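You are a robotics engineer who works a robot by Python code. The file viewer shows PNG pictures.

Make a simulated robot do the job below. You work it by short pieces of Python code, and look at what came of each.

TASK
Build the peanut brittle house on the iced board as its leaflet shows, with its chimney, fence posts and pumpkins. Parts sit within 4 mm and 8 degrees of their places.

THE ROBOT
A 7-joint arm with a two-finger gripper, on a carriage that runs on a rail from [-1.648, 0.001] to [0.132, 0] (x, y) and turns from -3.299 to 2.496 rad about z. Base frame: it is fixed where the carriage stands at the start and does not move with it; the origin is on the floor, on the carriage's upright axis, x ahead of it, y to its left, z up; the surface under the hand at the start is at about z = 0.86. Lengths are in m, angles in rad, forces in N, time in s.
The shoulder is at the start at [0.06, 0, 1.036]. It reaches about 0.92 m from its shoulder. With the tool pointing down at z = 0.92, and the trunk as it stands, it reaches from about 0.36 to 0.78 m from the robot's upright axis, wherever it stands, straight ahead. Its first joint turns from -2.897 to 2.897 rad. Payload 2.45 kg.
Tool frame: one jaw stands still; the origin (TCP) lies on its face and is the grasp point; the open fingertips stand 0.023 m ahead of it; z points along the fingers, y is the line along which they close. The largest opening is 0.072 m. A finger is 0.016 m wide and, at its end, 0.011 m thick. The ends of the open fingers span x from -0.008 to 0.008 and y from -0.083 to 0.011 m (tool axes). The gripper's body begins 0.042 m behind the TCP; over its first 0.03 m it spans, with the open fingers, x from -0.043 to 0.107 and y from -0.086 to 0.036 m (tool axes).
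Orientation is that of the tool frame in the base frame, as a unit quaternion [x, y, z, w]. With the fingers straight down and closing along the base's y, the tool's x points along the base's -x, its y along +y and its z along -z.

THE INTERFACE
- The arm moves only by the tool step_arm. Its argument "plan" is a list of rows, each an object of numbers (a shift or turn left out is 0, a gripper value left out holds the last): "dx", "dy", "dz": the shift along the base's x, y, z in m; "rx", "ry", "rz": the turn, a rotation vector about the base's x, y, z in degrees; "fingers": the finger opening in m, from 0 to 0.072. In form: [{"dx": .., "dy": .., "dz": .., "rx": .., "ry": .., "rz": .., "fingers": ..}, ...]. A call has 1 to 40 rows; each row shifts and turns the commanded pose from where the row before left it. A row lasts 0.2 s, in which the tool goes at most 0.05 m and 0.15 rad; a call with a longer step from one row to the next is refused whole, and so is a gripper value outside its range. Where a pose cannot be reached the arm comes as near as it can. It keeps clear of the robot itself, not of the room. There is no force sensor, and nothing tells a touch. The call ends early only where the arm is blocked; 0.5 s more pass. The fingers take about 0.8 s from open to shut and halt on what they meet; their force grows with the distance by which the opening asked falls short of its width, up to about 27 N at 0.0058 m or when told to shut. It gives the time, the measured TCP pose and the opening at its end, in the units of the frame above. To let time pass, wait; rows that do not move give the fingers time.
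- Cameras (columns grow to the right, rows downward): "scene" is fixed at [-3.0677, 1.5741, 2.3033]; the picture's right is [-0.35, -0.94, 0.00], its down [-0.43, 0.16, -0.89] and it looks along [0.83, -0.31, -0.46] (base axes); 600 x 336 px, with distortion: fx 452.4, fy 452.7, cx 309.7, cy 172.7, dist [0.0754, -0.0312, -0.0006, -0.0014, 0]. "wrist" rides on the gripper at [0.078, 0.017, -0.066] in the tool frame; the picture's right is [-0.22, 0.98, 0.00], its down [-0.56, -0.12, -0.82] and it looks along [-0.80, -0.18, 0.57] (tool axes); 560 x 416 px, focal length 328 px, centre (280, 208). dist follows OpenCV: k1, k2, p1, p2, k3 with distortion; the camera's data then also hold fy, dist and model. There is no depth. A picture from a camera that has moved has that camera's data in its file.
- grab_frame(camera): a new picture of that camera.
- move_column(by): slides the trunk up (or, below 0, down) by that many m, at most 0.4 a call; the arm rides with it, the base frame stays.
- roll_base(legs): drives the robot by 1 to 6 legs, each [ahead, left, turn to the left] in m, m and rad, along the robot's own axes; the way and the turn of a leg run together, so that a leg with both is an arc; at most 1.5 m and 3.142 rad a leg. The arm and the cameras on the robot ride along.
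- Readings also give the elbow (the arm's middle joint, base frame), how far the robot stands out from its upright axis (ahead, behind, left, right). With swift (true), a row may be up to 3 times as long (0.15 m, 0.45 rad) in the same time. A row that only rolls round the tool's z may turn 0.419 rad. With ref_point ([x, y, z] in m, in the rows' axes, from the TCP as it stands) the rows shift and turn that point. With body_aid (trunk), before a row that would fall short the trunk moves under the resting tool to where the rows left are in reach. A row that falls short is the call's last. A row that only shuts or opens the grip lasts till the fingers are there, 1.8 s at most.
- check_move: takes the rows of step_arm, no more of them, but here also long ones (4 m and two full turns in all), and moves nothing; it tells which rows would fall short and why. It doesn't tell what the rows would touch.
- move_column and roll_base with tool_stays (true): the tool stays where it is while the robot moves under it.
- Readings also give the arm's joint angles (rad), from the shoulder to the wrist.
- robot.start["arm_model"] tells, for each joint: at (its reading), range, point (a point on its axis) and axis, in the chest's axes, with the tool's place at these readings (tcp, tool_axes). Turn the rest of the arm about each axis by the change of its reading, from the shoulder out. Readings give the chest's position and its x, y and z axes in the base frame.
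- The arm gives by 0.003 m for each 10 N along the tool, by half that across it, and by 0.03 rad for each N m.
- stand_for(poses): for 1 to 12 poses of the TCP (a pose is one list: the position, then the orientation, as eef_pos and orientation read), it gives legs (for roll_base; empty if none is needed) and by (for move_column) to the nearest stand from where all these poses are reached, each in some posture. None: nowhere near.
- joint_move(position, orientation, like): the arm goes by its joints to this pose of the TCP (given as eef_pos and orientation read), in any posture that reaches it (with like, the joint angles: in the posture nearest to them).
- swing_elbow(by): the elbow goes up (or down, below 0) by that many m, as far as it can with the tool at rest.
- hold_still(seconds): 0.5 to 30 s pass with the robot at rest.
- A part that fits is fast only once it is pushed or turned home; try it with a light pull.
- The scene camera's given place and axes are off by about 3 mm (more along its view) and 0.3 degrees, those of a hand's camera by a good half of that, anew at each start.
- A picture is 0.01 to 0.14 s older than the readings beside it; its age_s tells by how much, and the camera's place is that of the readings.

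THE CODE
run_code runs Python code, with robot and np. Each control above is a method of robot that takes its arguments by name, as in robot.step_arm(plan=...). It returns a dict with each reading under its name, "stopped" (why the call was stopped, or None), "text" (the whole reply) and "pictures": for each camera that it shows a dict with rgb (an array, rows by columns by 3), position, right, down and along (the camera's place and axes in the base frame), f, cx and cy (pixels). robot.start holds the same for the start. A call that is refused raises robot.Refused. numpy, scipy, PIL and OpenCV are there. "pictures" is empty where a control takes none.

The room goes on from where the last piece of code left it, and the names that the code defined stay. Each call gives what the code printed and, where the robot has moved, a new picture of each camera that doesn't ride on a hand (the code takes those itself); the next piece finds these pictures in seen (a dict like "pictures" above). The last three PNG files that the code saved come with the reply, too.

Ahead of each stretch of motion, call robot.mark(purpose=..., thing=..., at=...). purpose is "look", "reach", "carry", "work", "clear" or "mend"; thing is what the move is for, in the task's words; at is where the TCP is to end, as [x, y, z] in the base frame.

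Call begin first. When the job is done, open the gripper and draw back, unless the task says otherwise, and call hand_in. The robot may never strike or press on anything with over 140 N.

Request:
begin()

```text
The code runs in /workdir/runs/start0.
t: 0.0
eef_pos: [0.0422, -0.4105, 1.2052]
orientation: [0.0, 1.0, 0.0, 0.0]
finger_gap: 0.072
joint angles: [1.557, 0.124, -0.065, 1.712, -0.45, 1.557, -2.082]
elbow: [0.0566, -0.0866, 1.4366]
trunk travel left (down, up): [-0.519, 0.071]
robot x, y, heading: [-0.0003, 0.0014, -0.003]
stands out: [0.342, 1.859, 0.218, 0.496]
chest position: [0.0004, 0.0005, 1.0366]
chest axes: [[1.0, 0.0, 0.0], [0.0, 1.0, 0.0], [0.0, 0.0, 1.0]]
at 0 s; pictures: scene
```

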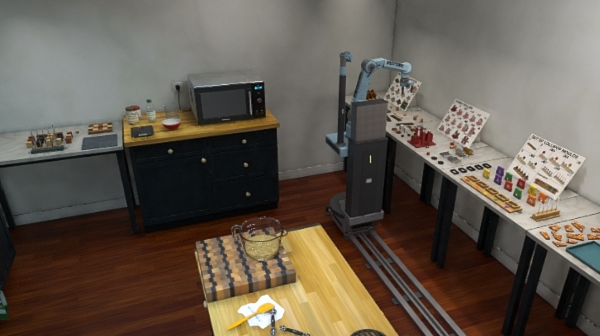

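```python
from PIL import Image
import cv2, json
print({k:(v if k not in('pictures',) else list(v)) for k,v in robot.start.items()})
s=robot.start['pictures']['scene']
Image.fromarray(s['rgb']).crop((320,40,600,300)).resize((1400,1300),Image.LANCZOS).save('scene_z.png')
r=robot.grab_frame(camera='wrist')
w=r['pictures']['wrist']
print({k:v for k,v in w.items() if k!='rgb'})
Image.fromarray(w['rgb']).resize((1120,832),Image.LANCZOS).save('w0.png')
```

```text
{'stopped': None, 'text': 't: 0.0\neef_pos: [0.0422, -0.4105, 1.2052]\norientation: [0.0, 1.0, 0.0, 0.0]\nfinger_gap: 0.072\njoint angles: [1.557, 0.124, -0.065, 1.712, -0.45, 1.557, -2.082]\nelbow: [0.0566, -0.0866, 1.4366]\ntrunk travel left (down, up): [-0.519, 0.071]\nrobot x, y, heading: [-0.0003, 0.0014, -0.003]\nstands out: [0.342, 1.859, 0.218, 0.496]\nchest position: [0.0004, 0.0005, 1.0366]\nchest axes: [[1.0, 0.0, 0.0], [0.0, 1.0, 0.0], [0.0, 0.0, 1.0]]', 't': 0.0, 'eef_pos': [0.0422, -0.4105, 1.2052], 'orientation': [0.0, 1.0, 0.0, 0.0], 'finger_gap': 0.072, 'joint angles': [1.557, 0.124, -0.065, 1.712, -0.45, 1.557, -2.082], 'elbow': [0.0566, -0.0866, 1.4366], 'trunk travel left (down, up)': [-0.519, 0.071], 'robot x, y, heading': [-0.0003, 0.0014, -0.003], 'stands out': [0.342, 1.859, 0.218, 0.496], 'chest position': [0.0004, 0.0005, 1.0366], 'chest axes': [[1.0, 0.0, 0.0], [0.0, 1.0, 0.0], [0.0, 0.0, 1.0]], 'pictures': ['scene', 'wrist'], 'arm_model': {'at': [1.55701, 0.12374, -0.06458, 1.71147, -0.44977, 1.55648, -2.08148], 'range': [[-2.86234, 2.86234], [-1.46608, 2.05949], [-2.56563, 2.56563], [0.03491, 2.56563], [-2.86234, 2.86234], [-2.86234, 2.86234], [-3.00197, 3.00197]], 'point': [[0.06, 0.0, -0.1684], [0.06, 0.0, 0.0], [0.0602, -0.015, 0.1208], [0.0587, -0.088, 0.3981], [0.0533, -0.198, 0.4079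], [0.0421, -0.4105, 0.3504], [0.0421, -0.4104, 0.2804]], 'axis': [[0.0, 0.0, -1.0], [0.9999, 0.0137, 0.0], [0.0017, -0.1234, 0.9924], [0.9987, -0.0503, -0.008], [-0.0506, -0.964, -0.261], [0.7555, -0.4231, -0.5002], [0.0, 0.0, -1.0]], 'slides': [False, False, False, False, False, False, False], 'tcp': [0.0421, -0.4104, 0.1688], 'tool_axes': [[-1.0, -0.0001, 0.0], [-0.0001, 1.0, 0.0], [0.0, 0.0, -1.0]]}}
{'position': array([-0.0352, -0.393 ,  1.272 ]), 'right': array([ 0.2184,  0.9758, -0.001 ]), 'down': array([ 0.5594, -0.1243,  0.8196]), 'along': array([ 0.7996, -0.1797, -0.573 ]), 'f': 328.5, 'cx': 280.0, 'cy': 208.0, 'age_s': 0.097}
at 0 s; pictures: scene_z.png, w0.png
```

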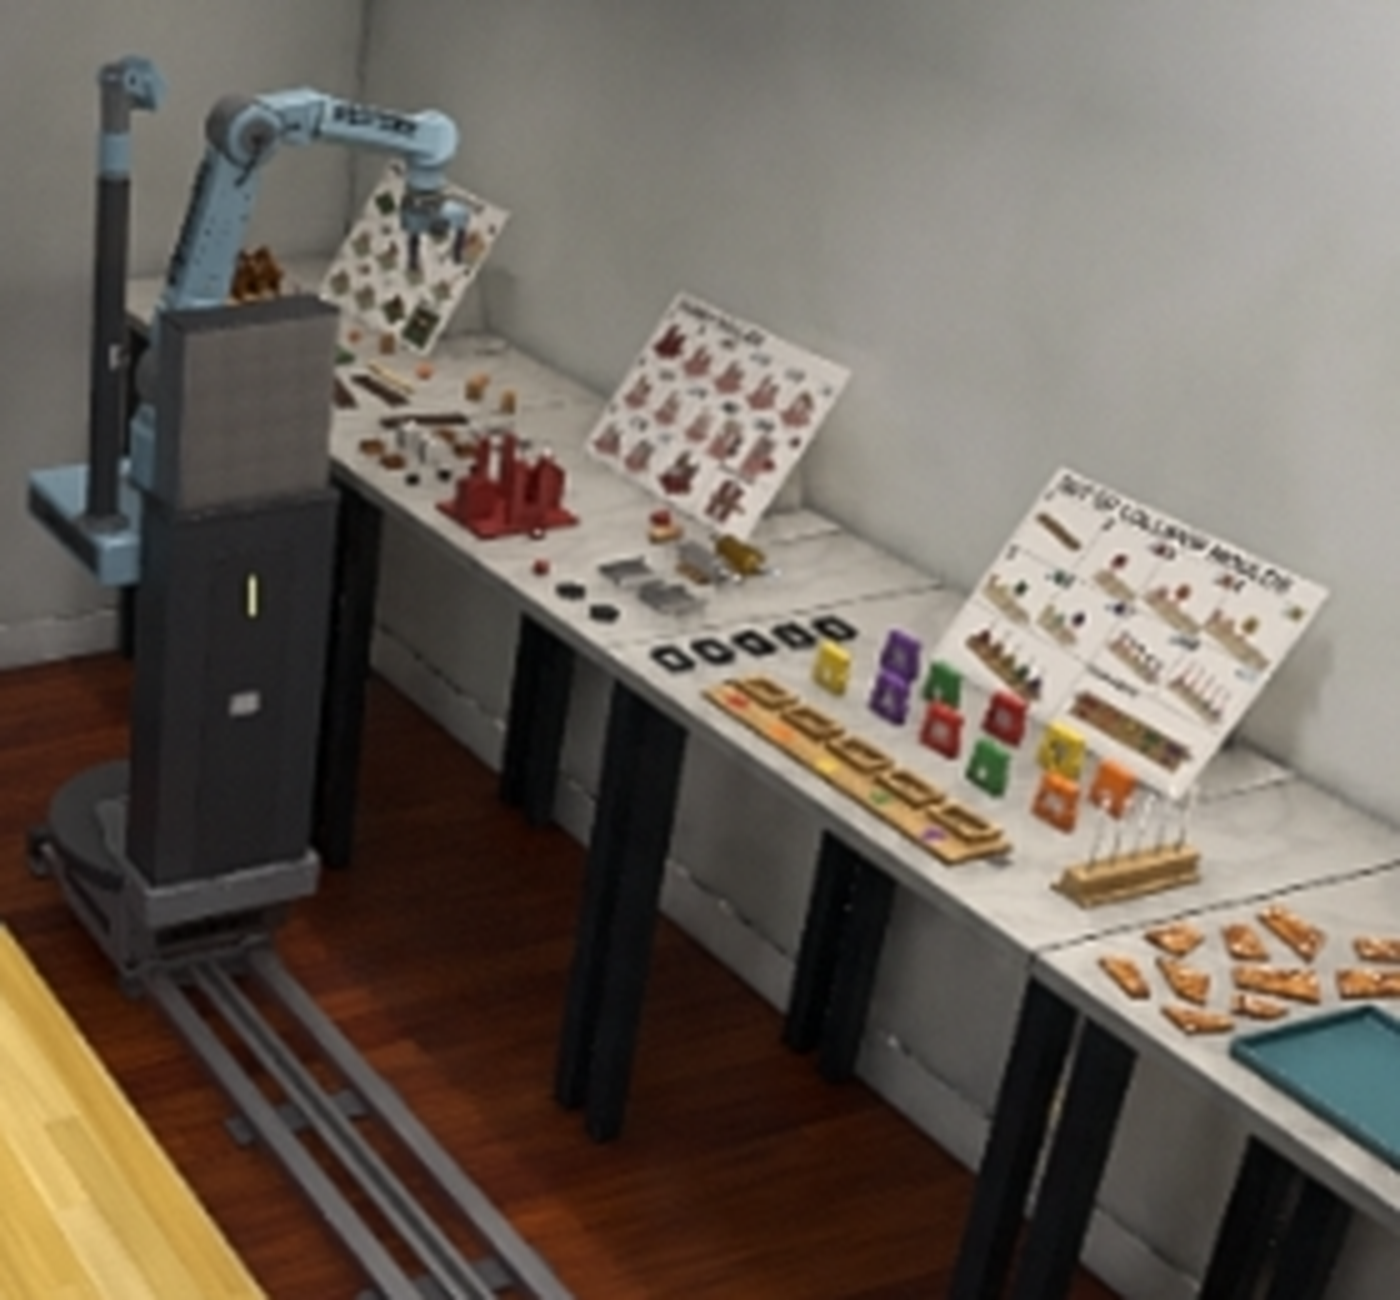

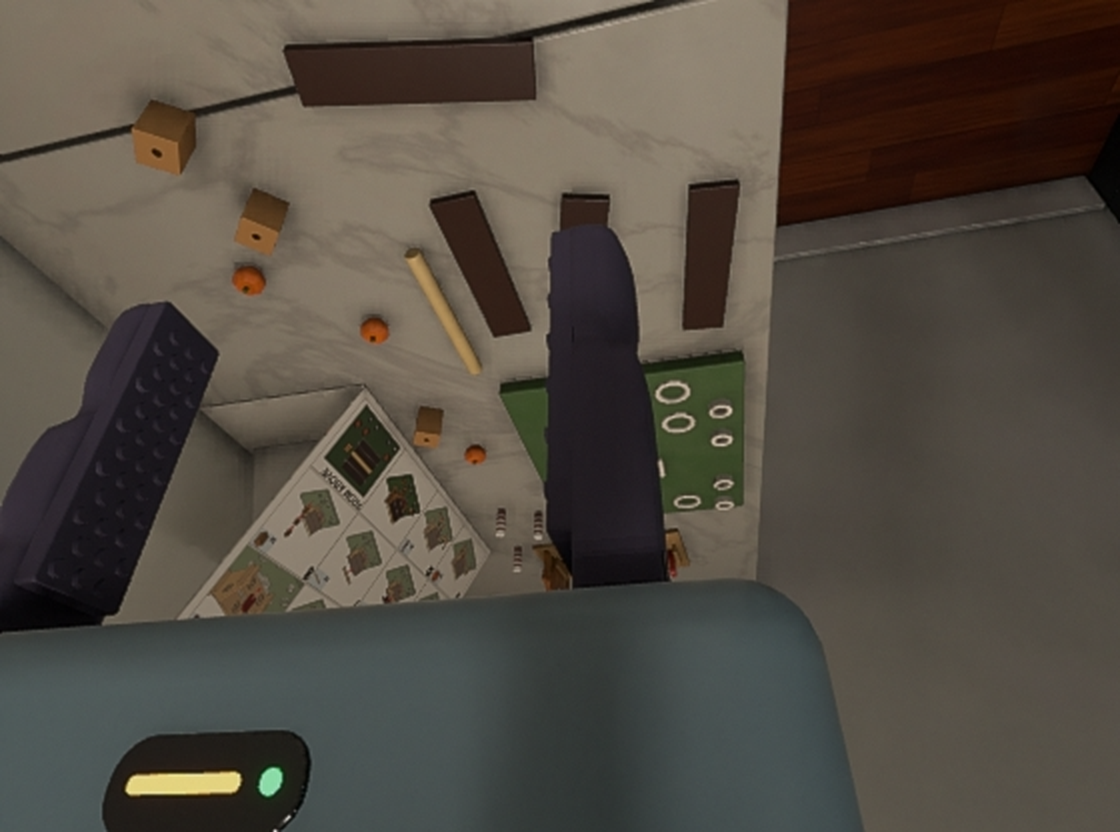

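```python
from scipy.spatial.transform import Rotation as Rot
np.set_printoptions(precision=4,suppress=True,linewidth=150)
def ray(c,u,v):
    d=np.array(c['along'])+np.array(c['right'])*(u-c['cx'])/c['f']+np.array(c['down'])*(v-c['cy'])/c.get('fy',c['f'])
    return d/np.linalg.norm(d)
def onz(c,u,v,z):
    d=ray(c,u,v);p=np.array(c['position']);return p+d*(z-p[2])/d[2]
def proj(c,P):
    q=np.atleast_2d(P)-np.array(c['position'])
    zz=q@c['along']
    return np.squeeze(np.stack([c['cx']+c['f']*(q@c['right'])/zz,c['cy']+c.get('fy',c['f'])*(q@c['down'])/zz],-1))
def ortho(c,x0,x1,y0,y1,z,res=0.001,name=None,grid=0.05):
    # picture: up=+x, left=+y
    xs=np.arange(x1,x0,-res);ys=np.arange(y1,y0,-res)
    X,Y=np.meshgrid(xs,ys,indexing='ij')
    P=np.stack([X,Y,np.full_like(X,z)],-1).reshape(-1,3)
    uv=proj(c,P).reshape(len(xs),len(ys),2).astype(np.float32)
    im=cv2.remap(c['rgb'],uv[...,0],uv[...,1],cv2.INTER_CUBIC)
    im=np.ascontiguousarray(im)
    if grid:
        for x in np.arange(np.ceil(x0/grid)*grid,x1,grid):
            r_=int(round((x1-x)/res)); cv2.line(im,(0,r_),(12,r_),(0,255,255),1); cv2.putText(im,'%.3f'%x,(14,r_+4),0,0.4,(0,255,255),1)
            for y in np.arange(np.ceil(y0/grid)*grid,y1,grid):
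                cv2.drawMarker(im,(int(round((y1-y)/res)),r_),(0,255,255),0,5,1)
        for y in np.arange(np.ceil(y0/grid)*grid,y1,grid):
            c_=int(round((y1-y)/res)); cv2.putText(im,'%.3f'%y,(c_-22,12),0,0.4,(0,255,255),1)
    if name: Image.fromarray(im).save(name)
    return im
W0=w
ortho(w,0.0,1.0,-1.0,-0.2,0.86,0.001,'o0.png',0.1)
Image.fromarray(w['rgb'][::-1,::-1]).crop((160,100,480,300)).resize((1600,1000),Image.LANCZOS).save('w0z.png')
print(s.keys(), {k:v for k,v in s.items() if k!='rgb'})
```

```text
dict_keys(['position', 'right', 'down', 'along', 'f', 'cx', 'cy', 'fy', 'dist', 'model', 'age_s', 'rgb']) {'position': array([-3.0677,  1.5741,  2.3033]), 'right': array([-0.351 , -0.9364,  0.    ]), 'down': array([-0.4277,  0.1603, -0.8896]), 'along': array([ 0.833 , -0.3122, -0.4568]), 'f': 452.4, 'cx': 309.7, 'cy': 172.7, 'fy': 452.7, 'dist': array([ 0.0754, -0.0312, -0.0006, -0.0014,  0.    ]), 'model': 'radial', 'age_s': 0.107}
at 0 s; pictures: o0.png, w0z.png
```

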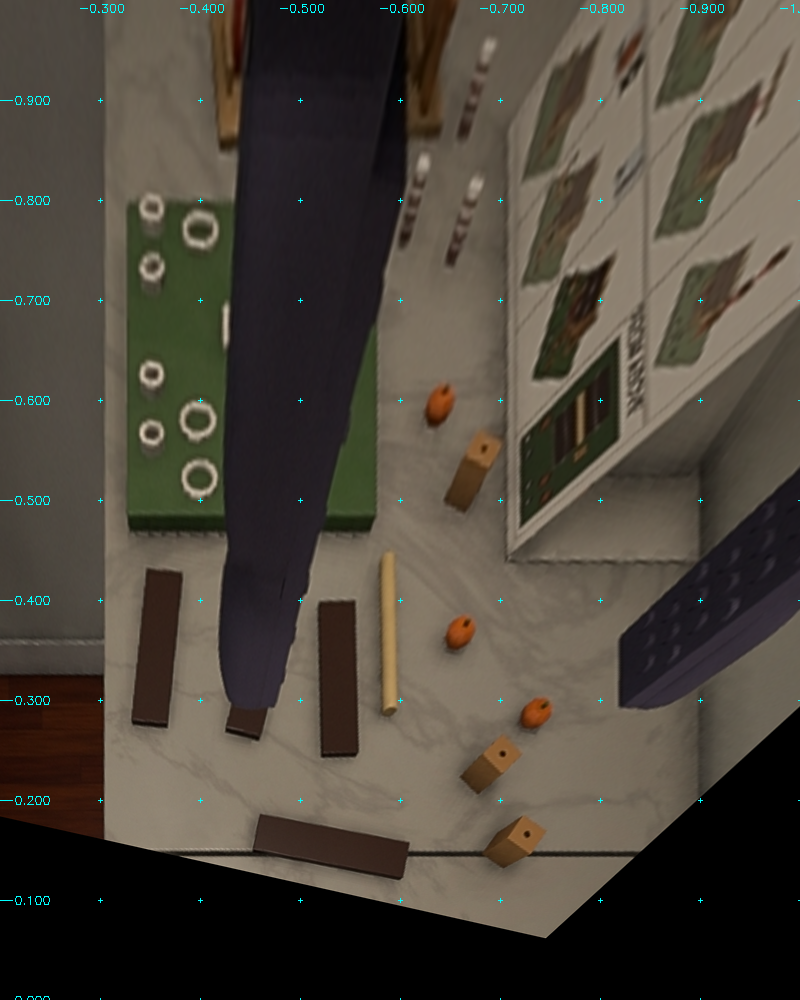

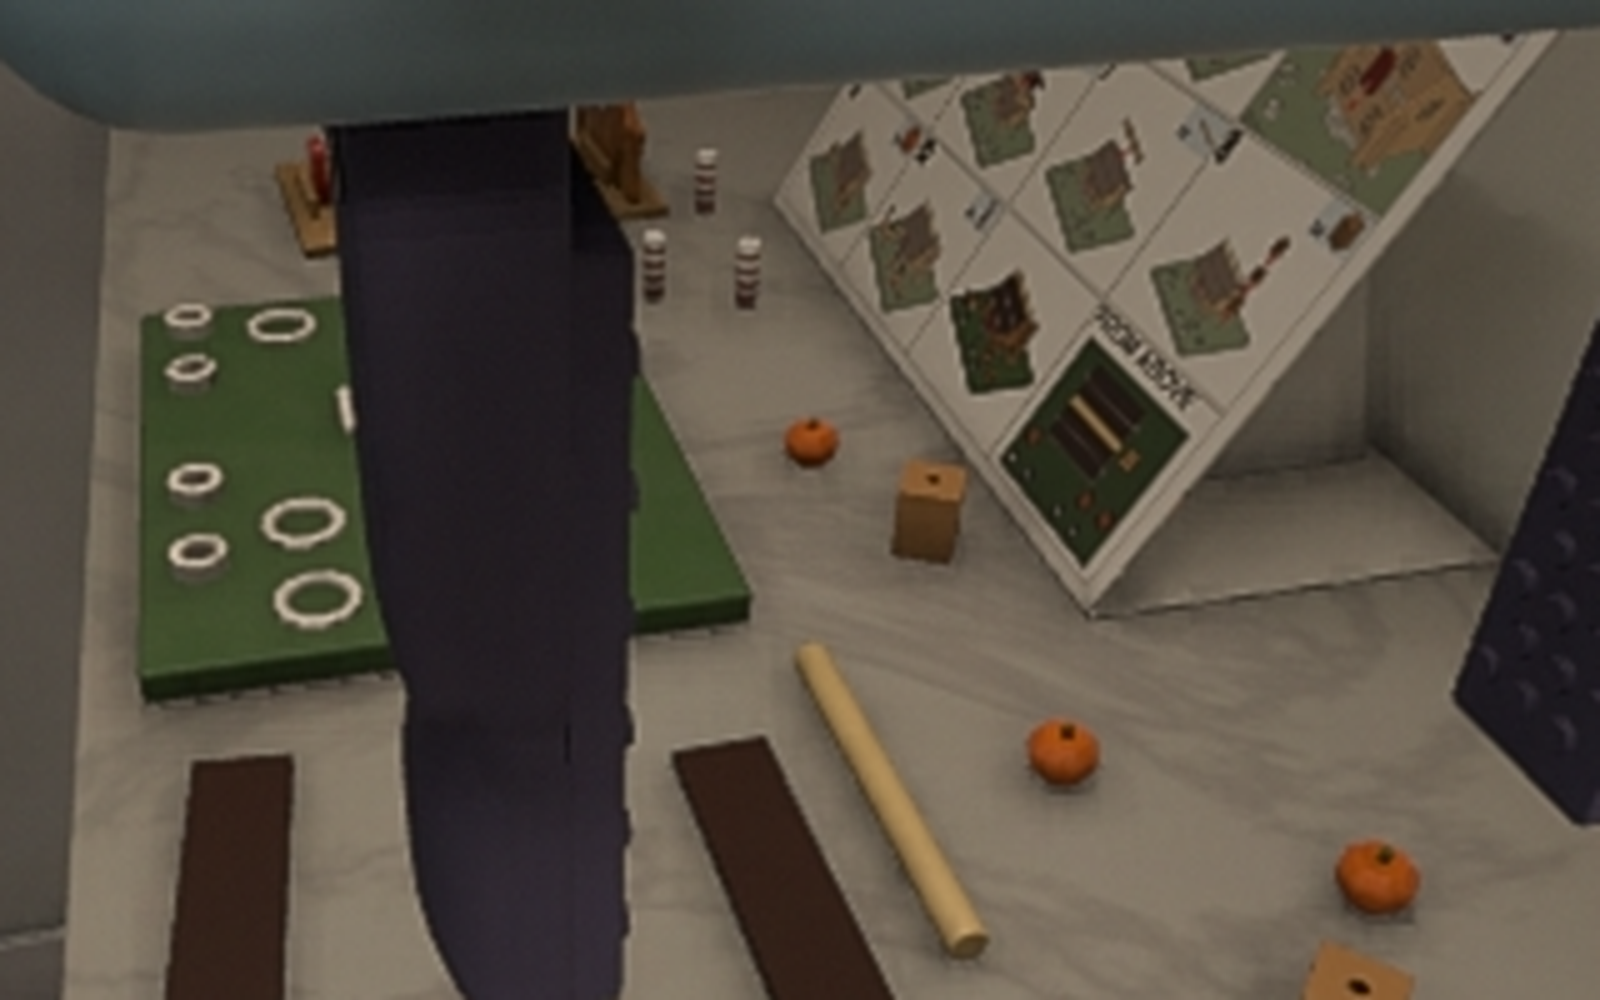

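```python
def sproj(P,c=s):
    q=np.atleast_2d(P)-np.array(c['position'])
    zz=q@c['along'];x=(q@c['right'])/zz;y=(q@c['down'])/zz
    k1,k2,p1,p2,k3=c['dist'];r2=x*x+y*y;d=1+k1*r2+k2*r2*r2
    xd=x*d+2*p1*x*y+p2*(r2+2*x*x);yd=y*d+p1*(r2+2*y*y)+2*p2*x*y
    return np.squeeze(np.stack([c['cx']+c['f']*xd,c['cy']+c['fy']*yd],-1))
im=np.array(Image.fromarray(s['rgb']).crop((330,50,450,160)).resize((1440,1320),Image.BICUBIC))
for P in [(0.15,-0.71,.86),(0.225,-0.68,.86),(0.28,-0.73,.86),(0.36,-0.655,.86),(0.505,-0.66,.86),(0.585,-0.635,.86),(0.47,-0.575,.86),(0.47,-0.33,.86),(0.44,-0.71,.86),(0.87,-0.71,.86),(0.86,-0.63,.86),(0.86,-0.42,.86),(0.15,-0.304,.86),(0.15,-0.9,.86)]:
    u,v=sproj(P);cv2.drawMarker(im,(int((u+.5-330)*12),int((v+.5-50)*12)),(0,255,255),0,12,1)
Image.fromarray(im).save('s1.png')
AM=robot.start['arm_model']
def fk(q):
    R=np.eye(3);t=np.zeros(3);pts=[]
    for i in range(7):
        a=np.array(AM['axis'][i]);a/=np.linalg.norm(a);p=np.array(AM['point'][i])
        pts.append(R@p+t)
        Ri=Rot.from_rotvec(a*(q[i]-AM['at'][i])).as_matrix()
        t=t+R@(p-Ri@p);R=R@Ri
    return R@np.array(AM['tcp'])+t, R@np.array(AM['tool_axes']).T, pts
def Rdown(yaw_deg):
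    # yaw: direction (deg from +x) in which the camera looks (= -tool x)
    return (Rot.from_euler('z',yaw_deg,degrees=True)*Rot.from_quat([0,1,0,0]))
for P in [(0.64,-0.47,0.95),(0.78,-0.35,0.9),(0.75,-0.66,0.9),(0.86,-0.66,0.9),(0.92,-0.45,0.95),(0.92,-0.6,0.95)]:
    print(P,robot.stand_for(poses=[list(P)+list(Rdown(-40).as_quat())])['text'])
```

```text
(0.64, -0.47, 0.95) legs: [[0.1289, -0.0001, 0.0]]
by: 0.0
(0.78, -0.35, 0.9) legs: [[0.1289, -0.0001, 0.0]]
by: 0.0
(0.75, -0.66, 0.9) legs: None
by: None
(0.86, -0.66, 0.9) legs: None
by: None
(0.92, -0.45, 0.95) legs: None
by: None
(0.92, -0.6, 0.95) legs: None
by: None
at 0 s; pictures: scene, s1.png
```

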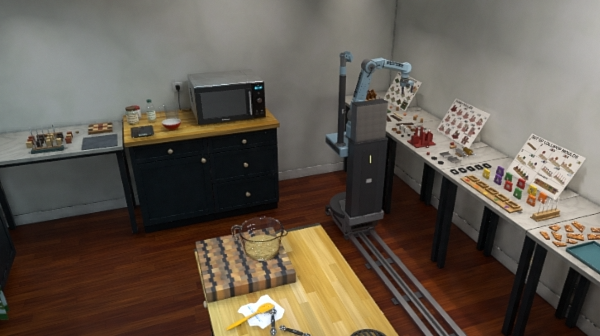

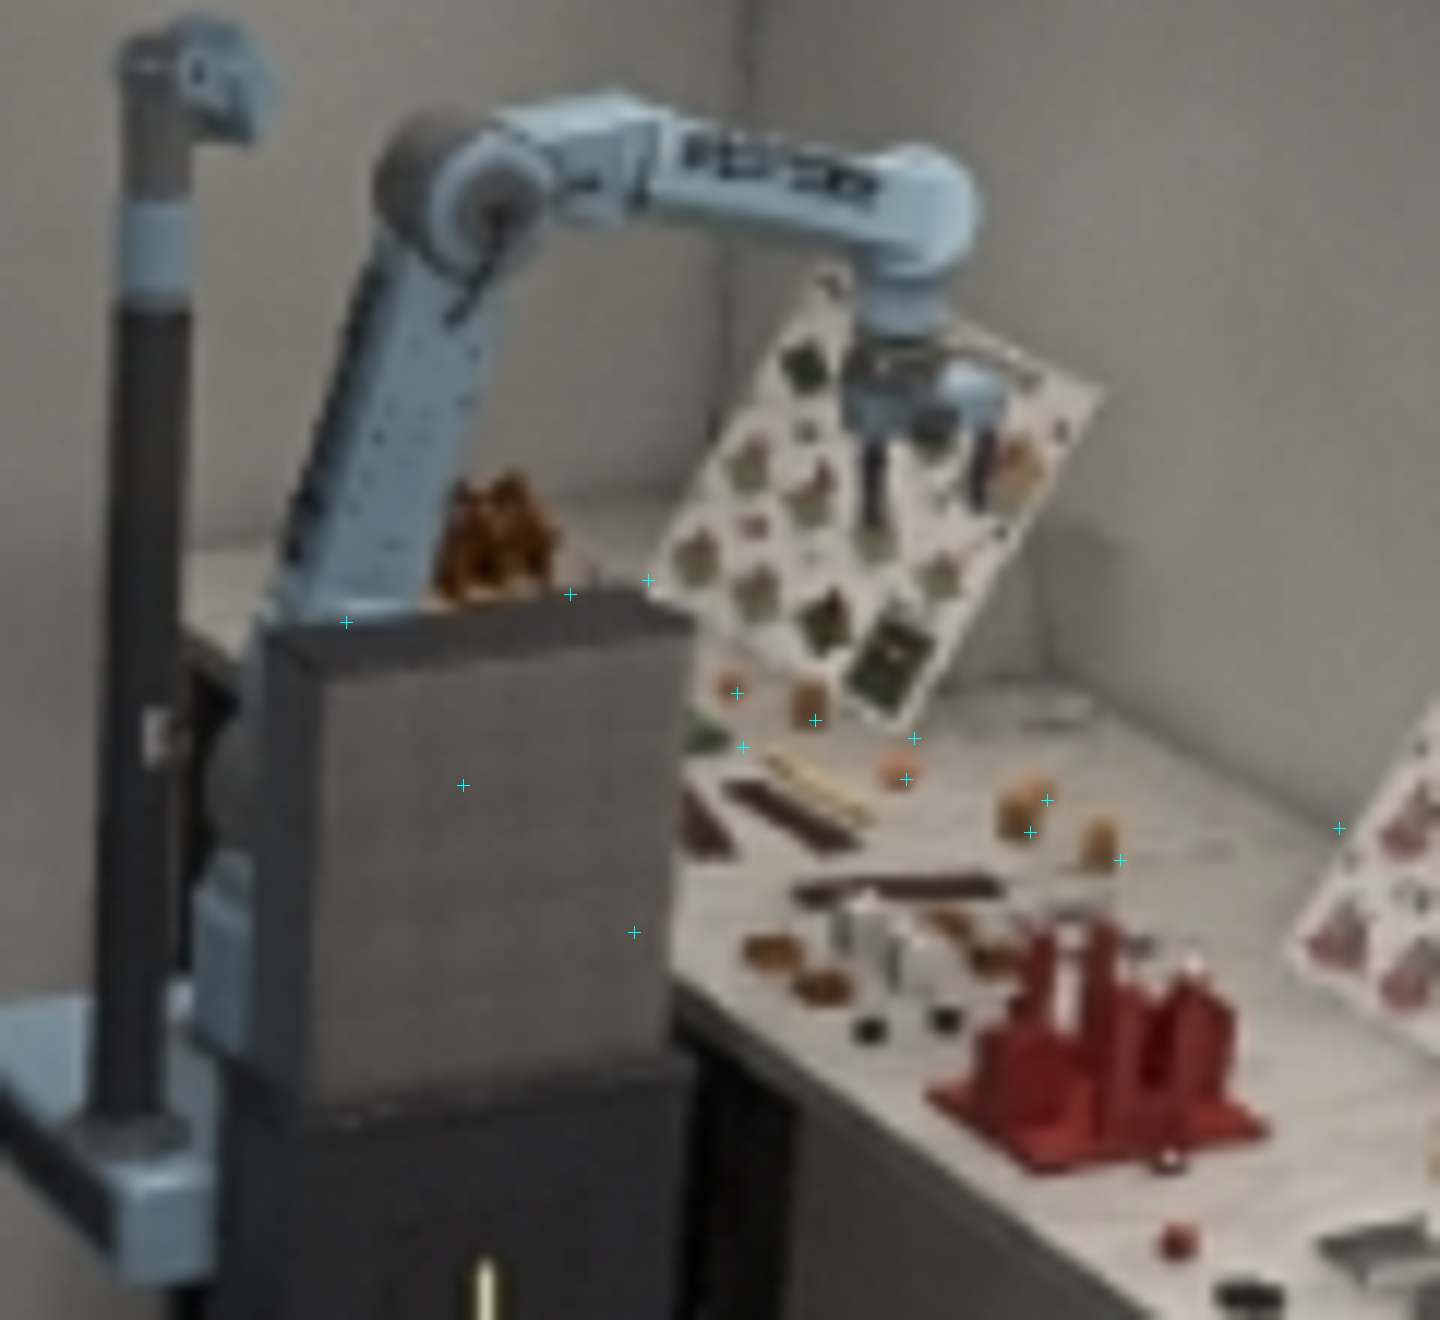

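```python
from scipy.optimize import least_squares
def tri_sw(us,uw,c=W0):
    f=lambda P: np.r_[sproj(P)-us,proj(c,P)-uw]
    r=least_squares(f,[0.5,-0.6,0.86]);return r.x,r.fun
zs=lambda x,y:np.array([x/12+330-.5,y/12+50-.5])
zw=lambda x,y:np.array([x/2-.5,y/2-.5])
for n,a,b in [('pA',(732,688),(475,455)),('pB',(897,770),(375,331)),('leafR',(900,732),(364,385)),('leafL',(636,590),(491,548)),('blk',(1100,845),(165,137)),('blk2',(808,705),(429,427))]:
    print(n,*tri_sw(zs(*a),zw(*b)))
def Rtilt(az,tilt,roll=0):
    return Rot.from_euler('z',az,degrees=True)*Rot.from_euler('y',-tilt,degrees=True)*Rot.from_euler('z',roll,degrees=True)*Rot.from_quat([0,1,0,0])
for P in [(0.75,-0.62,0.9),(0.86,-0.66,0.9),(0.9,-0.45,0.95),(0.9,-0.6,0.95)]:
  for t in (30,45,60,80):
    az=np.degrees(np.arctan2(P[1],P[0]-0.13))
    print(P,t,robot.stand_for(poses=[list(P)+list(Rtilt(az,t).as_quat())])['text'].replace('\n',' '))
```

```text
pA [ 0.6001 -0.6415  0.8567] [0.2621 0.2011 0.0607 0.055 ]
pB [ 0.3611 -0.6548  0.8667] [0.7883 0.0702 0.1491 0.0295]
leafR [ 0.4298 -0.6992  0.8692] [0.8478 0.0747 0.174  0.0342]
leafL [ 0.9035 -0.7189  0.8392] [0.0504 0.0924 0.0139 0.0295]
blk [ 0.1484 -0.6983  0.8781] [ 0.9201 -0.3881  0.1334 -0.0407]
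blk2 [ 0.5213 -0.6676  0.8642] [0.5247 0.2297 0.1153 0.0641]
(0.75, -0.62, 0.9) 30 legs: None by: None
(0.75, -0.62, 0.9) 45 legs: [[0.1289, -0.0001, 0.0], [0.0, 0.0, -0.524]] by: 0.0
(0.75, -0.62, 0.9) 60 legs: [[0.1289, -0.0001, 0.0]] by: 0.0
(0.75, -0.62, 0.9) 80 legs: [[0.1289, -0.0001, 0.0]] by: -0.1
(0.86, -0.66, 0.9) 30 legs: None by: None
(0.86, -0.66, 0.9) 45 legs: None by: None
(0.86, -0.66, 0.9) 60 legs: None by: None
(0.86, -0.66, 0.9) 80 legs: None by: None
(0.9, -0.45, 0.95) 30 legs: None by: None
(0.9, -0.45, 0.95) 45 legs: None by: None
(0.9, -0.45, 0.95) 60 legs: [[0.1289, -0.0001, 0.0]] by: 0.0
(0.9, -0.45, 0.95) 80 legs: [[0.1289, -0.0001, 0.0]] by: 0.0
(0.9, -0.6, 0.95) 30 legs: None by: None
(0.9, -0.6, 0.95) 45 legs: None by: None
(0.9, -0.6, 0.95) 60 legs: None by: None
(0.9, -0.6, 0.95) 80 legs: None by: None
at 0 s; pictures: scene
```

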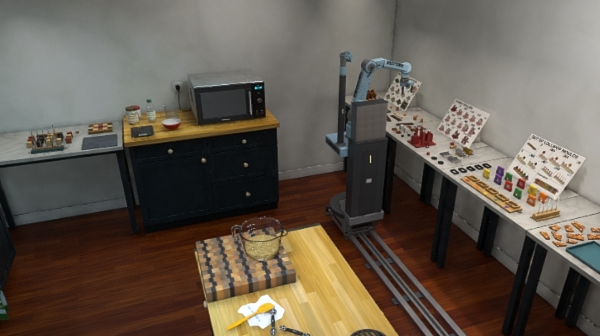

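```python
from scipy.spatial.transform import Slerp
ST={'p':np.array(robot.start['eef_pos']),'R':Rot.from_quat(robot.start['orientation']),'g':0.072}
LAST=robot.start
def sync(r):
    global LAST
    LAST=r; ST['p']=np.array(r['eef_pos']); ST['R']=Rot.from_quat(r['orientation'])
def mkrows(wps,v=0.04,w=0.12,blend=0.03,acc=2.0,start=None):
    """wps: list of dict(p,R,g,v,b). smooth rows through the waypoints (corners rounded)."""
    S=start or ST
    P=[np.array(S['p'])];Q=[S['R']];G=[S['g']];V=[];B=[0]
    for x in wps:
        P.append(np.array(x.get('p',P[-1]),float));Q.append(x.get('R',Q[-1]));G.append(x.get('g',G[-1]));V.append(x.get('v',v));B.append(x.get('b',blend))
    n=len(V)
    L=[np.linalg.norm(P[i+1]-P[i]) for i in range(n)]
    sl=Slerp(np.arange(n+1),Rot.concatenate(Q))
    U=np.linspace(0,n,200*n+1)
    pos=np.array([np.interp(U,np.arange(n+1),np.array(P)[:,k]) for k in range(3)]).T
    for i in range(1,n):
        if min(L[i-1],L[i])<1e-6 or B[i]<=0: continue
        d=min(B[i],0.5*L[i-1],0.5*L[i]);a=d/L[i-1];b=d/L[i]
        A=P[i]+(P[i-1]-P[i])*a;C=P[i]+(P[i+1]-P[i])*b
        m=(U>=i-a)&(U<=i+b);t=np.where(U[m]<=i,0.5*(U[m]-i+a)/a,0.5+0.5*(U[m]-i)/b)[:,None]
        pos[m]=(1-t)**2*A+2*t*(1-t)*P[i]+t*t*C
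    rots=sl(U)
    ds=np.linalg.norm(np.diff(pos,axis=0),axis=1);da=(rots[1:]*rots[:-1].inv()).magnitude()
    seg=np.minimum((U[:-1]+1e-9).astype(int),n-1)
    dl=np.maximum(np.maximum(ds,da*v/w),1e-9)      # equivalent length
    vmax=np.minimum(np.where(ds>0,np.array(V)[seg]*dl/np.maximum(ds,1e-12),v),v)
    a_=v/acc
    sp=np.r_[0,np.minimum(vmax[:-1],vmax[1:]),0]
    for i in range(1,len(sp)): sp[i]=min(sp[i],np.sqrt(sp[i-1]**2+2*a_*dl[i-1]))
    for i in range(len(sp)-2,-1,-1): sp[i]=min(sp[i],np.sqrt(sp[i+1]**2+2*a_*dl[i]))
    T=np.r_[0,np.cumsum(2*dl/np.maximum(sp[:-1]+sp[1:],1e-9))]
    N=max(1,int(np.ceil(T[-1])))
    uu=np.interp(np.linspace(0,T[-1],N+1),T,U)
    pp=np.array([np.interp(uu,U,pos[:,k]) for k in range(3)]).T;rr=sl(np.clip(uu,0,n))
    rows=[];gl=G[0]
    for k in range(N):
        d=pp[k+1]-pp[k];rv=(rr[k+1]*rr[k].inv()).as_rotvec(degrees=True)
        row=dict(dx=float(d[0]),dy=float(d[1]),dz=float(d[2]),rx=float(rv[0]),ry=float(rv[1]),rz=float(rv[2]))
        g=G[min(int(uu[k]+1e-6)+1,n)]
        if g!=gl: row['fingers']=float(g);gl=g
        rows.append(row)
    return rows,dict(p=P[-1],R=Q[-1],g=G[-1])
def report(r):
    e=np.array(r['eef_pos'])-ST['p'];a=(Rot.from_quat(r['orientation'])*ST['R'].inv()).as_rotvec(degrees=True)
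    print('t %.1f'%r['t'],'pos',r['eef_pos'],'err mm',(e*1000).round(1),'deg',a.round(2),'gap',r['finger_gap'],'q',r['joint angles'],'chest z',r['chest position'][2],'stopped',r['stopped'])
def go(wps,check=True,**k):
    global LAST
    rows,end=mkrows(wps,**k)
    for i in range(0,len(rows),40):
        r=robot.step_arm(plan=rows[i:i+40]);LAST=r
        if r['stopped']: break
    ST.update(end);report(r)
    if r['stopped']: print(r['text']);sync(r)
    return r
def chk(wps,**k):
    rows,end=mkrows(wps,**k);print(len(rows),'rows');r=robot.check_move(plan=rows[:40]);print(r['text']);return r
PICS={}
def snap(name,scale=2,save=True):
    r=robot.grab_frame(camera='wrist');c=r['pictures']['wrist'];c['tcp']=np.array(LAST['eef_pos']);c['Rt']=Rot.from_quat(LAST['orientation']);PICS[name]=c
    if save: Image.fromarray(c['rgb'][::-1,::-1]).resize((560*scale,416*scale),Image.LANCZOS).save(name+'.png')
    return c
robot.mark(purpose='reach',thing='peanut brittle house kit',at=[0.171,-0.411,1.205])
r=robot.roll_base(legs=[[0.129,0,0]]);print(r['text']);sync(r)
c=snap('a1')
chk([dict(p=(0.55,-0.42,1.15),R=Rtilt(-32,8))])
```

```text
t: 1.5
eef_pos: [0.171, -0.4112, 1.2053]
orientation: [0.0, 1.0, 0.0, 0.0]
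finger_gap: 0.072
joint angles: [1.557, 0.124, -0.065, 1.712, -0.45, 1.557, -2.082]
elbow: [0.1864, -0.087, 1.435]
trunk travel left (down, up): [-0.519, 0.071]
robot x, y, heading: [0.1277, 0.0021, -0.001]
stands out: [0.218, 1.986, 0.218, 0.496]
chest position: [0.1282, -0.0, 1.037]
chest axes: [[1.0, 0.001, -0.0002], [-0.001, 1.0, 0.0], [0.0002, 0.0, 1.0]]
12 rows
every row is in reach
at 1 s; pictures: scene, a1.png
```

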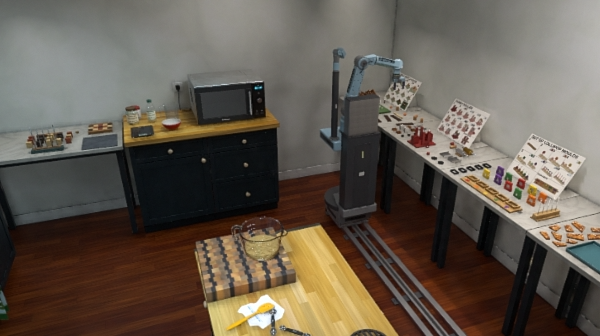

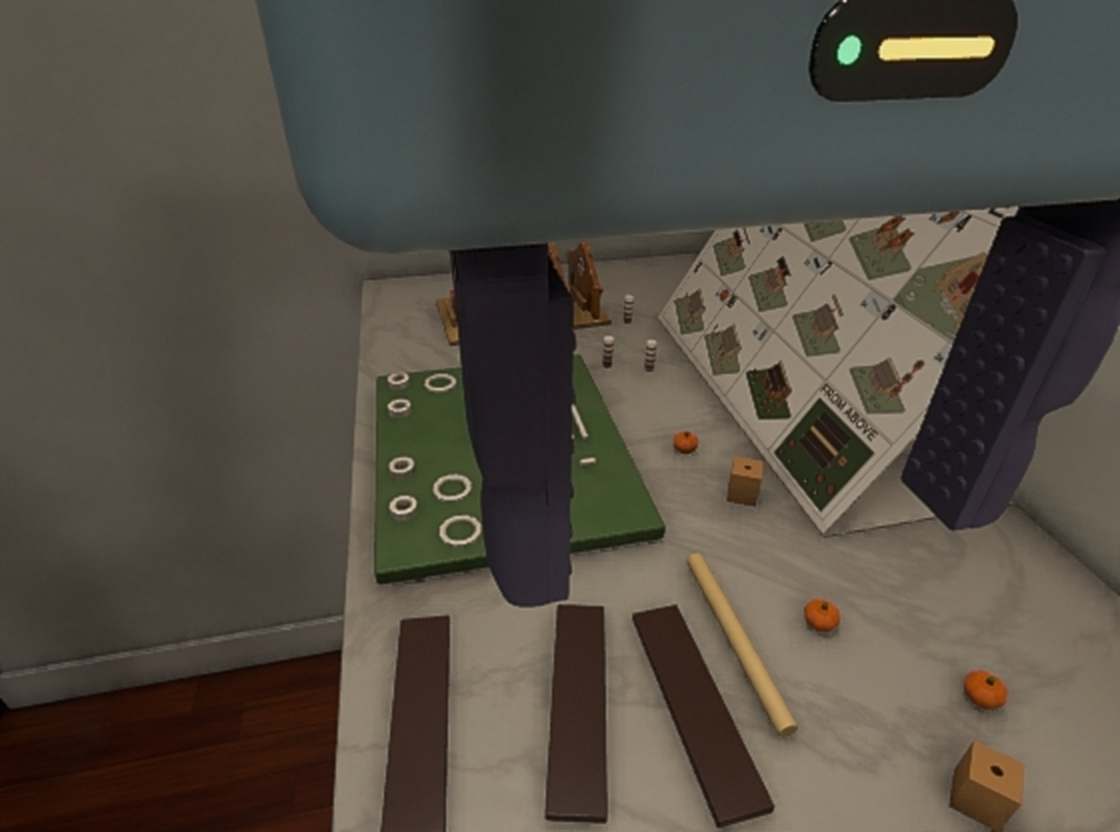

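```python
PICS['w0']=W0
def fl(x,y,scale=2,x0=0,y0=0):
    # pixel in a flipped, enlarged crop -> raw pixel
    return np.array([559-(x0+(x+.5)/scale-.5),415-(y0+(y+.5)/scale-.5)])
def tri(obs):
    f=lambda P: np.concatenate([proj(PICS[n],P)-uv for n,uv in obs])
    r=least_squares(f,[0.5,-0.5,0.86]);return r.x,r.fun.round(1)
for n,a,b in [('pA',(475,455),(685,442)),('pB',(375,331),(822,616)),('pC',(249,281),(985,690)),('leafR',(364,385),(826,533)),('leafL',(491,548),(658,316)),('post far top',(517,569),(629,298)),('slab corner',(531,331),(633,614)),('slab c2',(431,201),(724,823))]:
    print(n,*tri([('w0',zw(*a)),('a1',fl(*b))]))
_=ortho(PICS['a1'],0.1,1.1,-0.95,-0.25,0.86,0.001,'o1.png',0.1)
```

```text
pA [ 0.5644 -0.6269  0.8794] [ 0.3 -0.2 -0.3  0.2]
pB [ 0.3493 -0.647   0.8784] [ 0.2 -0.1 -0.1  0.1]
pC [ 0.2761 -0.7238  0.8732] [ 0.3 -0.3 -0.3  0.2]
leafR [ 0.4325 -0.7022  0.8673] [-0.4  0.3  0.4 -0.3]
leafL [ 0.8808 -0.7126  0.8506] [-0.5  0.4  0.4 -0.3]
post far top [ 0.8275 -0.6507  0.91  ] [ 0.2 -0.1 -0.2  0.1]
slab corner [ 0.3822 -0.5145  0.8758] [-0.2  0.1  0.2 -0.1]
slab c2 [ 0.2477 -0.5405  0.8499] [10.7 -4.5 -8.5  3.5]
at 1 s; pictures: o1.png
```

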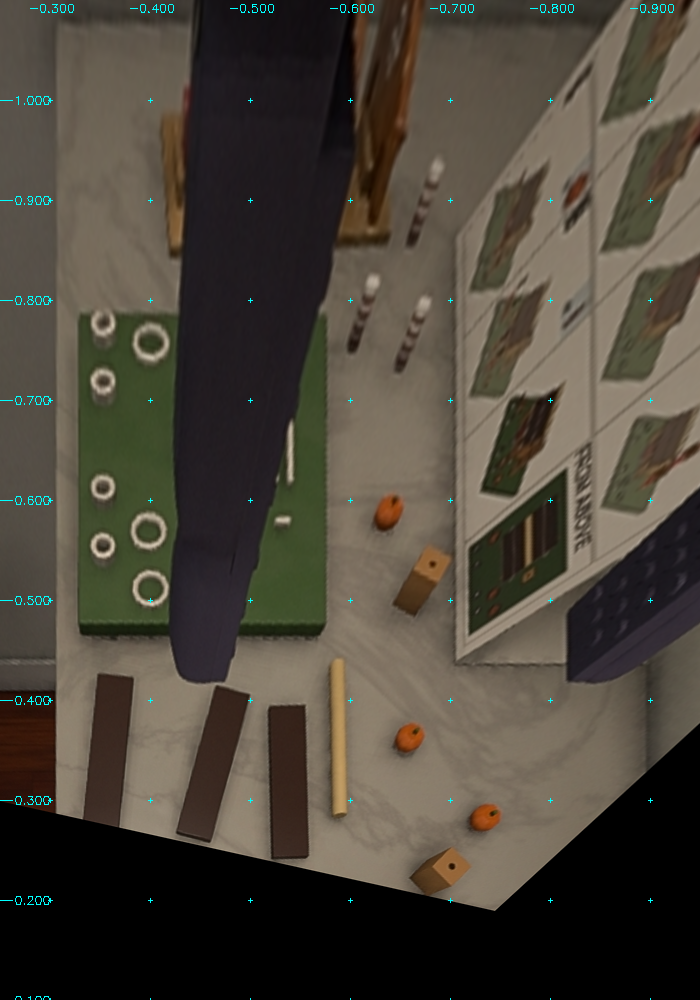

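```python
Rt0=Rot.from_quat(robot.start['orientation'])
c=PICS['a1']
print(c['tcp'],c['position'])
CAMT=dict(position=np.array([0.078,0.017,-0.066]),right=Rt0.inv().apply(W0['right']),down=Rt0.inv().apply(W0['down']),along=Rt0.inv().apply(W0['along']))
for n in ('w0','a1'):
    cc=PICS[n];t=cc.get('tcp',np.array(robot.start['eef_pos']));print(Rt0.inv().apply(cc['position']-t),Rt0.inv().apply(cc['along']),Rt0.inv().apply(cc['right']))
def camat(p,R):
    return dict(position=np.array(p)+R.apply(CAMT['position']),right=R.apply(CAMT['right']),down=R.apply(CAMT['down']),along=R.apply(CAMT['along']),f=328.5,cx=280.,cy=208.)
def leafpt(x,sv): return np.array([x,-0.705-sv*0.57,0.866+sv*0.82])
r=least_squares(lambda t:sproj([0.435,t[0],t[1]])-zs(1105,385),[-0.9,1.1]);print('leaflet top',r.x)
LT=r.x
polys=[[(0.435,-0.705,.866),(0.86,-0.705,.866),(0.86,LT[0],LT[1]),(0.435,LT[0],LT[1])],
 [(0.84,-0.415,.866),(0.84,-0.635,.866),(0.97,-0.635,.866),(0.97,-0.41,.866)],[(0.84,-0.415,.97),(0.84,-0.635,.97),(0.97,-0.635,.97),(0.97,-0.41,.97)],
 [(0.46,-0.33,.88),(0.76,-0.33,.88),(0.76,-0.565,.88),(0.46,-0.565,.88)]]
def simview(p,R,polys=polys):
    im=(PICS['a1']['rgb']*0.6).astype(np.uint8).copy();cc=camat(p,R)
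    for pl,col in zip(polys,[(255,255,0),(255,0,0),(255,128,0),(0,255,0),(0,255,255),(255,0,255)]):
        uv=proj(cc,np.array(pl));cv2.polylines(im,[uv.astype(np.int32)],True,col,2)
    return im[::-1,::-1]
ims=[simview((0.52,-0.44,1.15),Rtilt(-36,8)),simview((0.5,-0.35,1.13),Rtilt(5,8)),simview((0.55,-0.42,1.2),Rtilt(-50,30)),simview((0.62,-0.50,1.15),Rtilt(-70,20)),simview((0.55,-0.5,1.2),Rtilt(-50,15)),simview((0.62,-0.45,1.2),Rtilt(-85,25))]
Image.fromarray(np.vstack([np.hstack(ims[:3]),np.hstack(ims[3:])])).save('sim.png')
```

```text
[ 0.171  -0.4112  1.2053] [ 0.093  -0.3942  1.27  ]
[ 0.0774  0.0175 -0.0668] [-0.7996 -0.1797  0.573 ] [-0.2184  0.9758  0.001 ]
[ 0.078   0.017  -0.0647] [-0.7988 -0.1785  0.5745] [-0.2171  0.9762  0.0014]
leaflet top [-0.8436  1.1292]
at 1 s; pictures: sim.png
```

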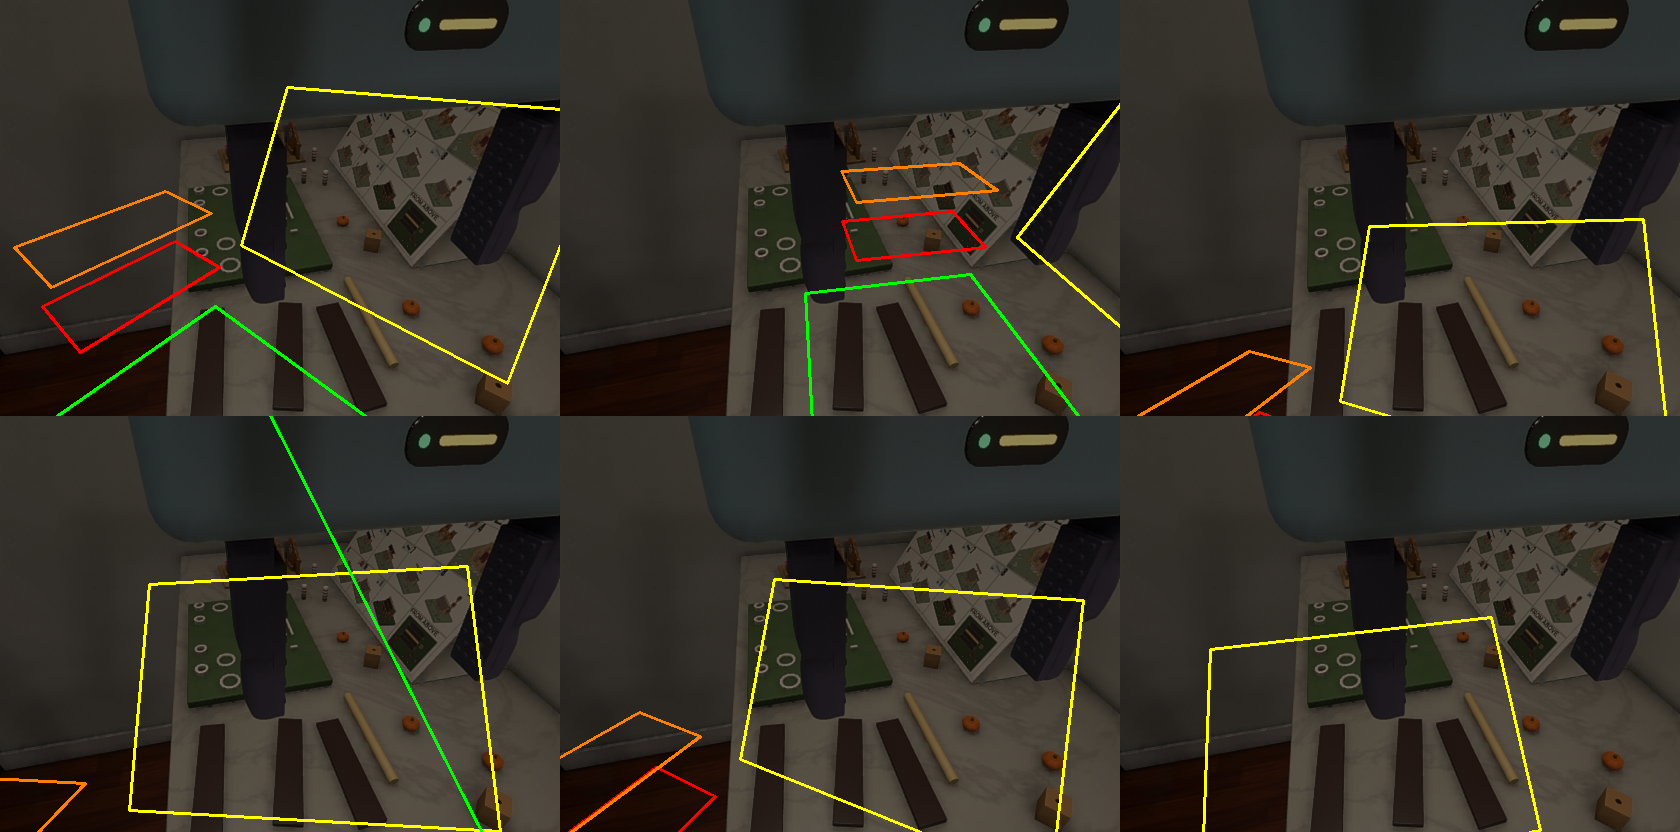

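```python
wp=[dict(p=(0.60,-0.52,1.13),R=Rtilt(-62,20))]
r=chk(wp)
if 'every row' in r['text']:
    robot.mark(purpose='look',thing='leaflet',at=[0.60,-0.52,1.13])
    go(wp);c=snap('a2',3)
```

```text
14 rows
every row is in reach
t 4.7 pos [0.5994, -0.5183, 1.1303] err mm [-0.6  1.7  0.3] deg [ 0.21 -0.13  0.21] gap 0.072 q [0.834, 0.653, -0.094, 1.145, -0.323, 1.178, -0.141] chest z 1.0365 stopped None
at 5 s; pictures: scene, a2.png
```

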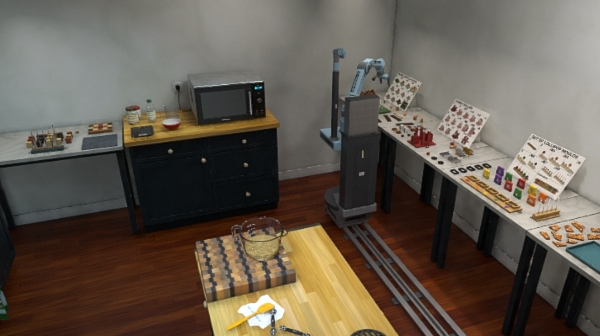

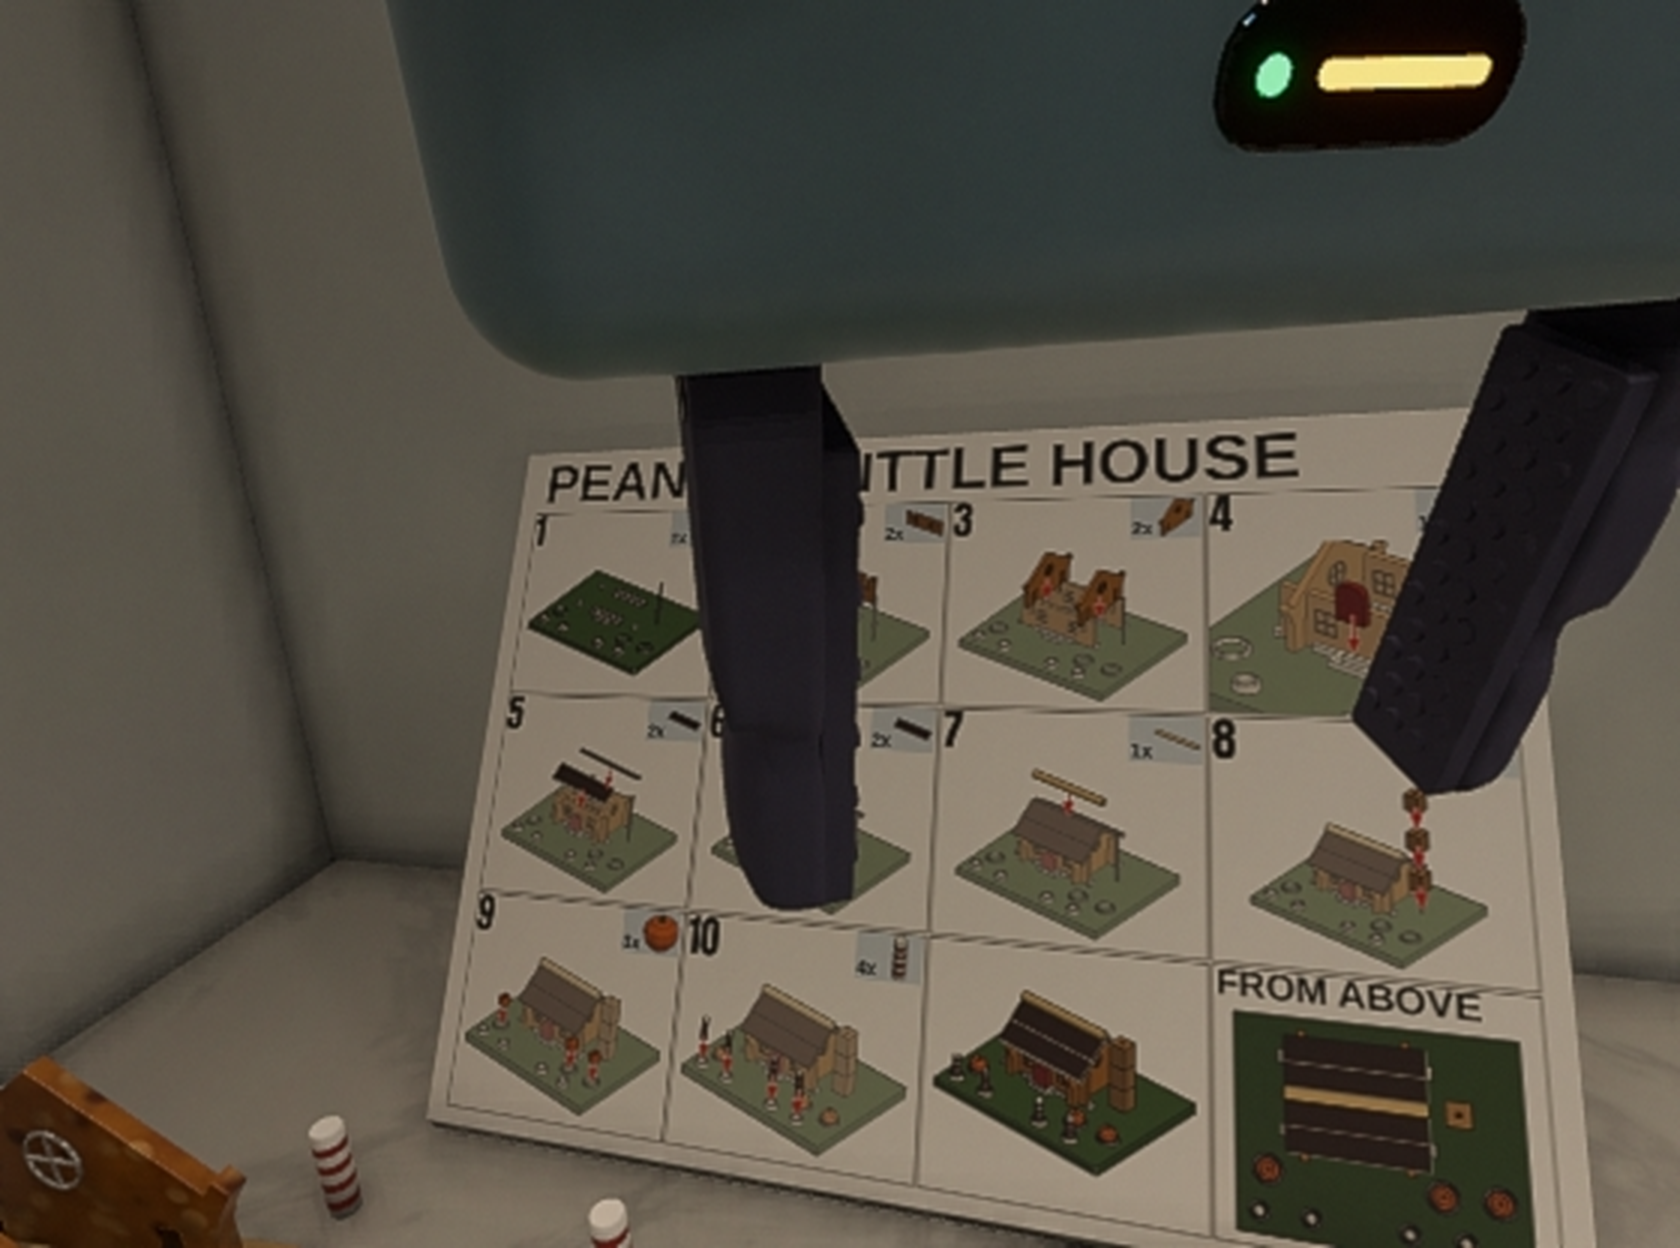

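```python
def crop(name,box,sc,out=None,gain=1.5,gam=1.0):
    im=PICS[name]['rgb'][::-1,::-1].astype(float)/255
    im=(np.clip(im*gain,0,1)**gam*255).astype(np.uint8)
    x0,y0,x1,y1=box
    I=Image.fromarray(im).crop(box).resize((int((x1-x0)*sc),int((y1-y0)*sc)),Image.BICUBIC)
    if out:I.save(out)
    return I
crop('a2',(310,160,490,245),9,'c1.png');crop('a2',(300,235,535,416),7,'c2.png');crop('a2',(145,160,320,390),6,'c3.png')
```

```text
at 5 s; pictures: c1.png, c2.png, c3.png
```

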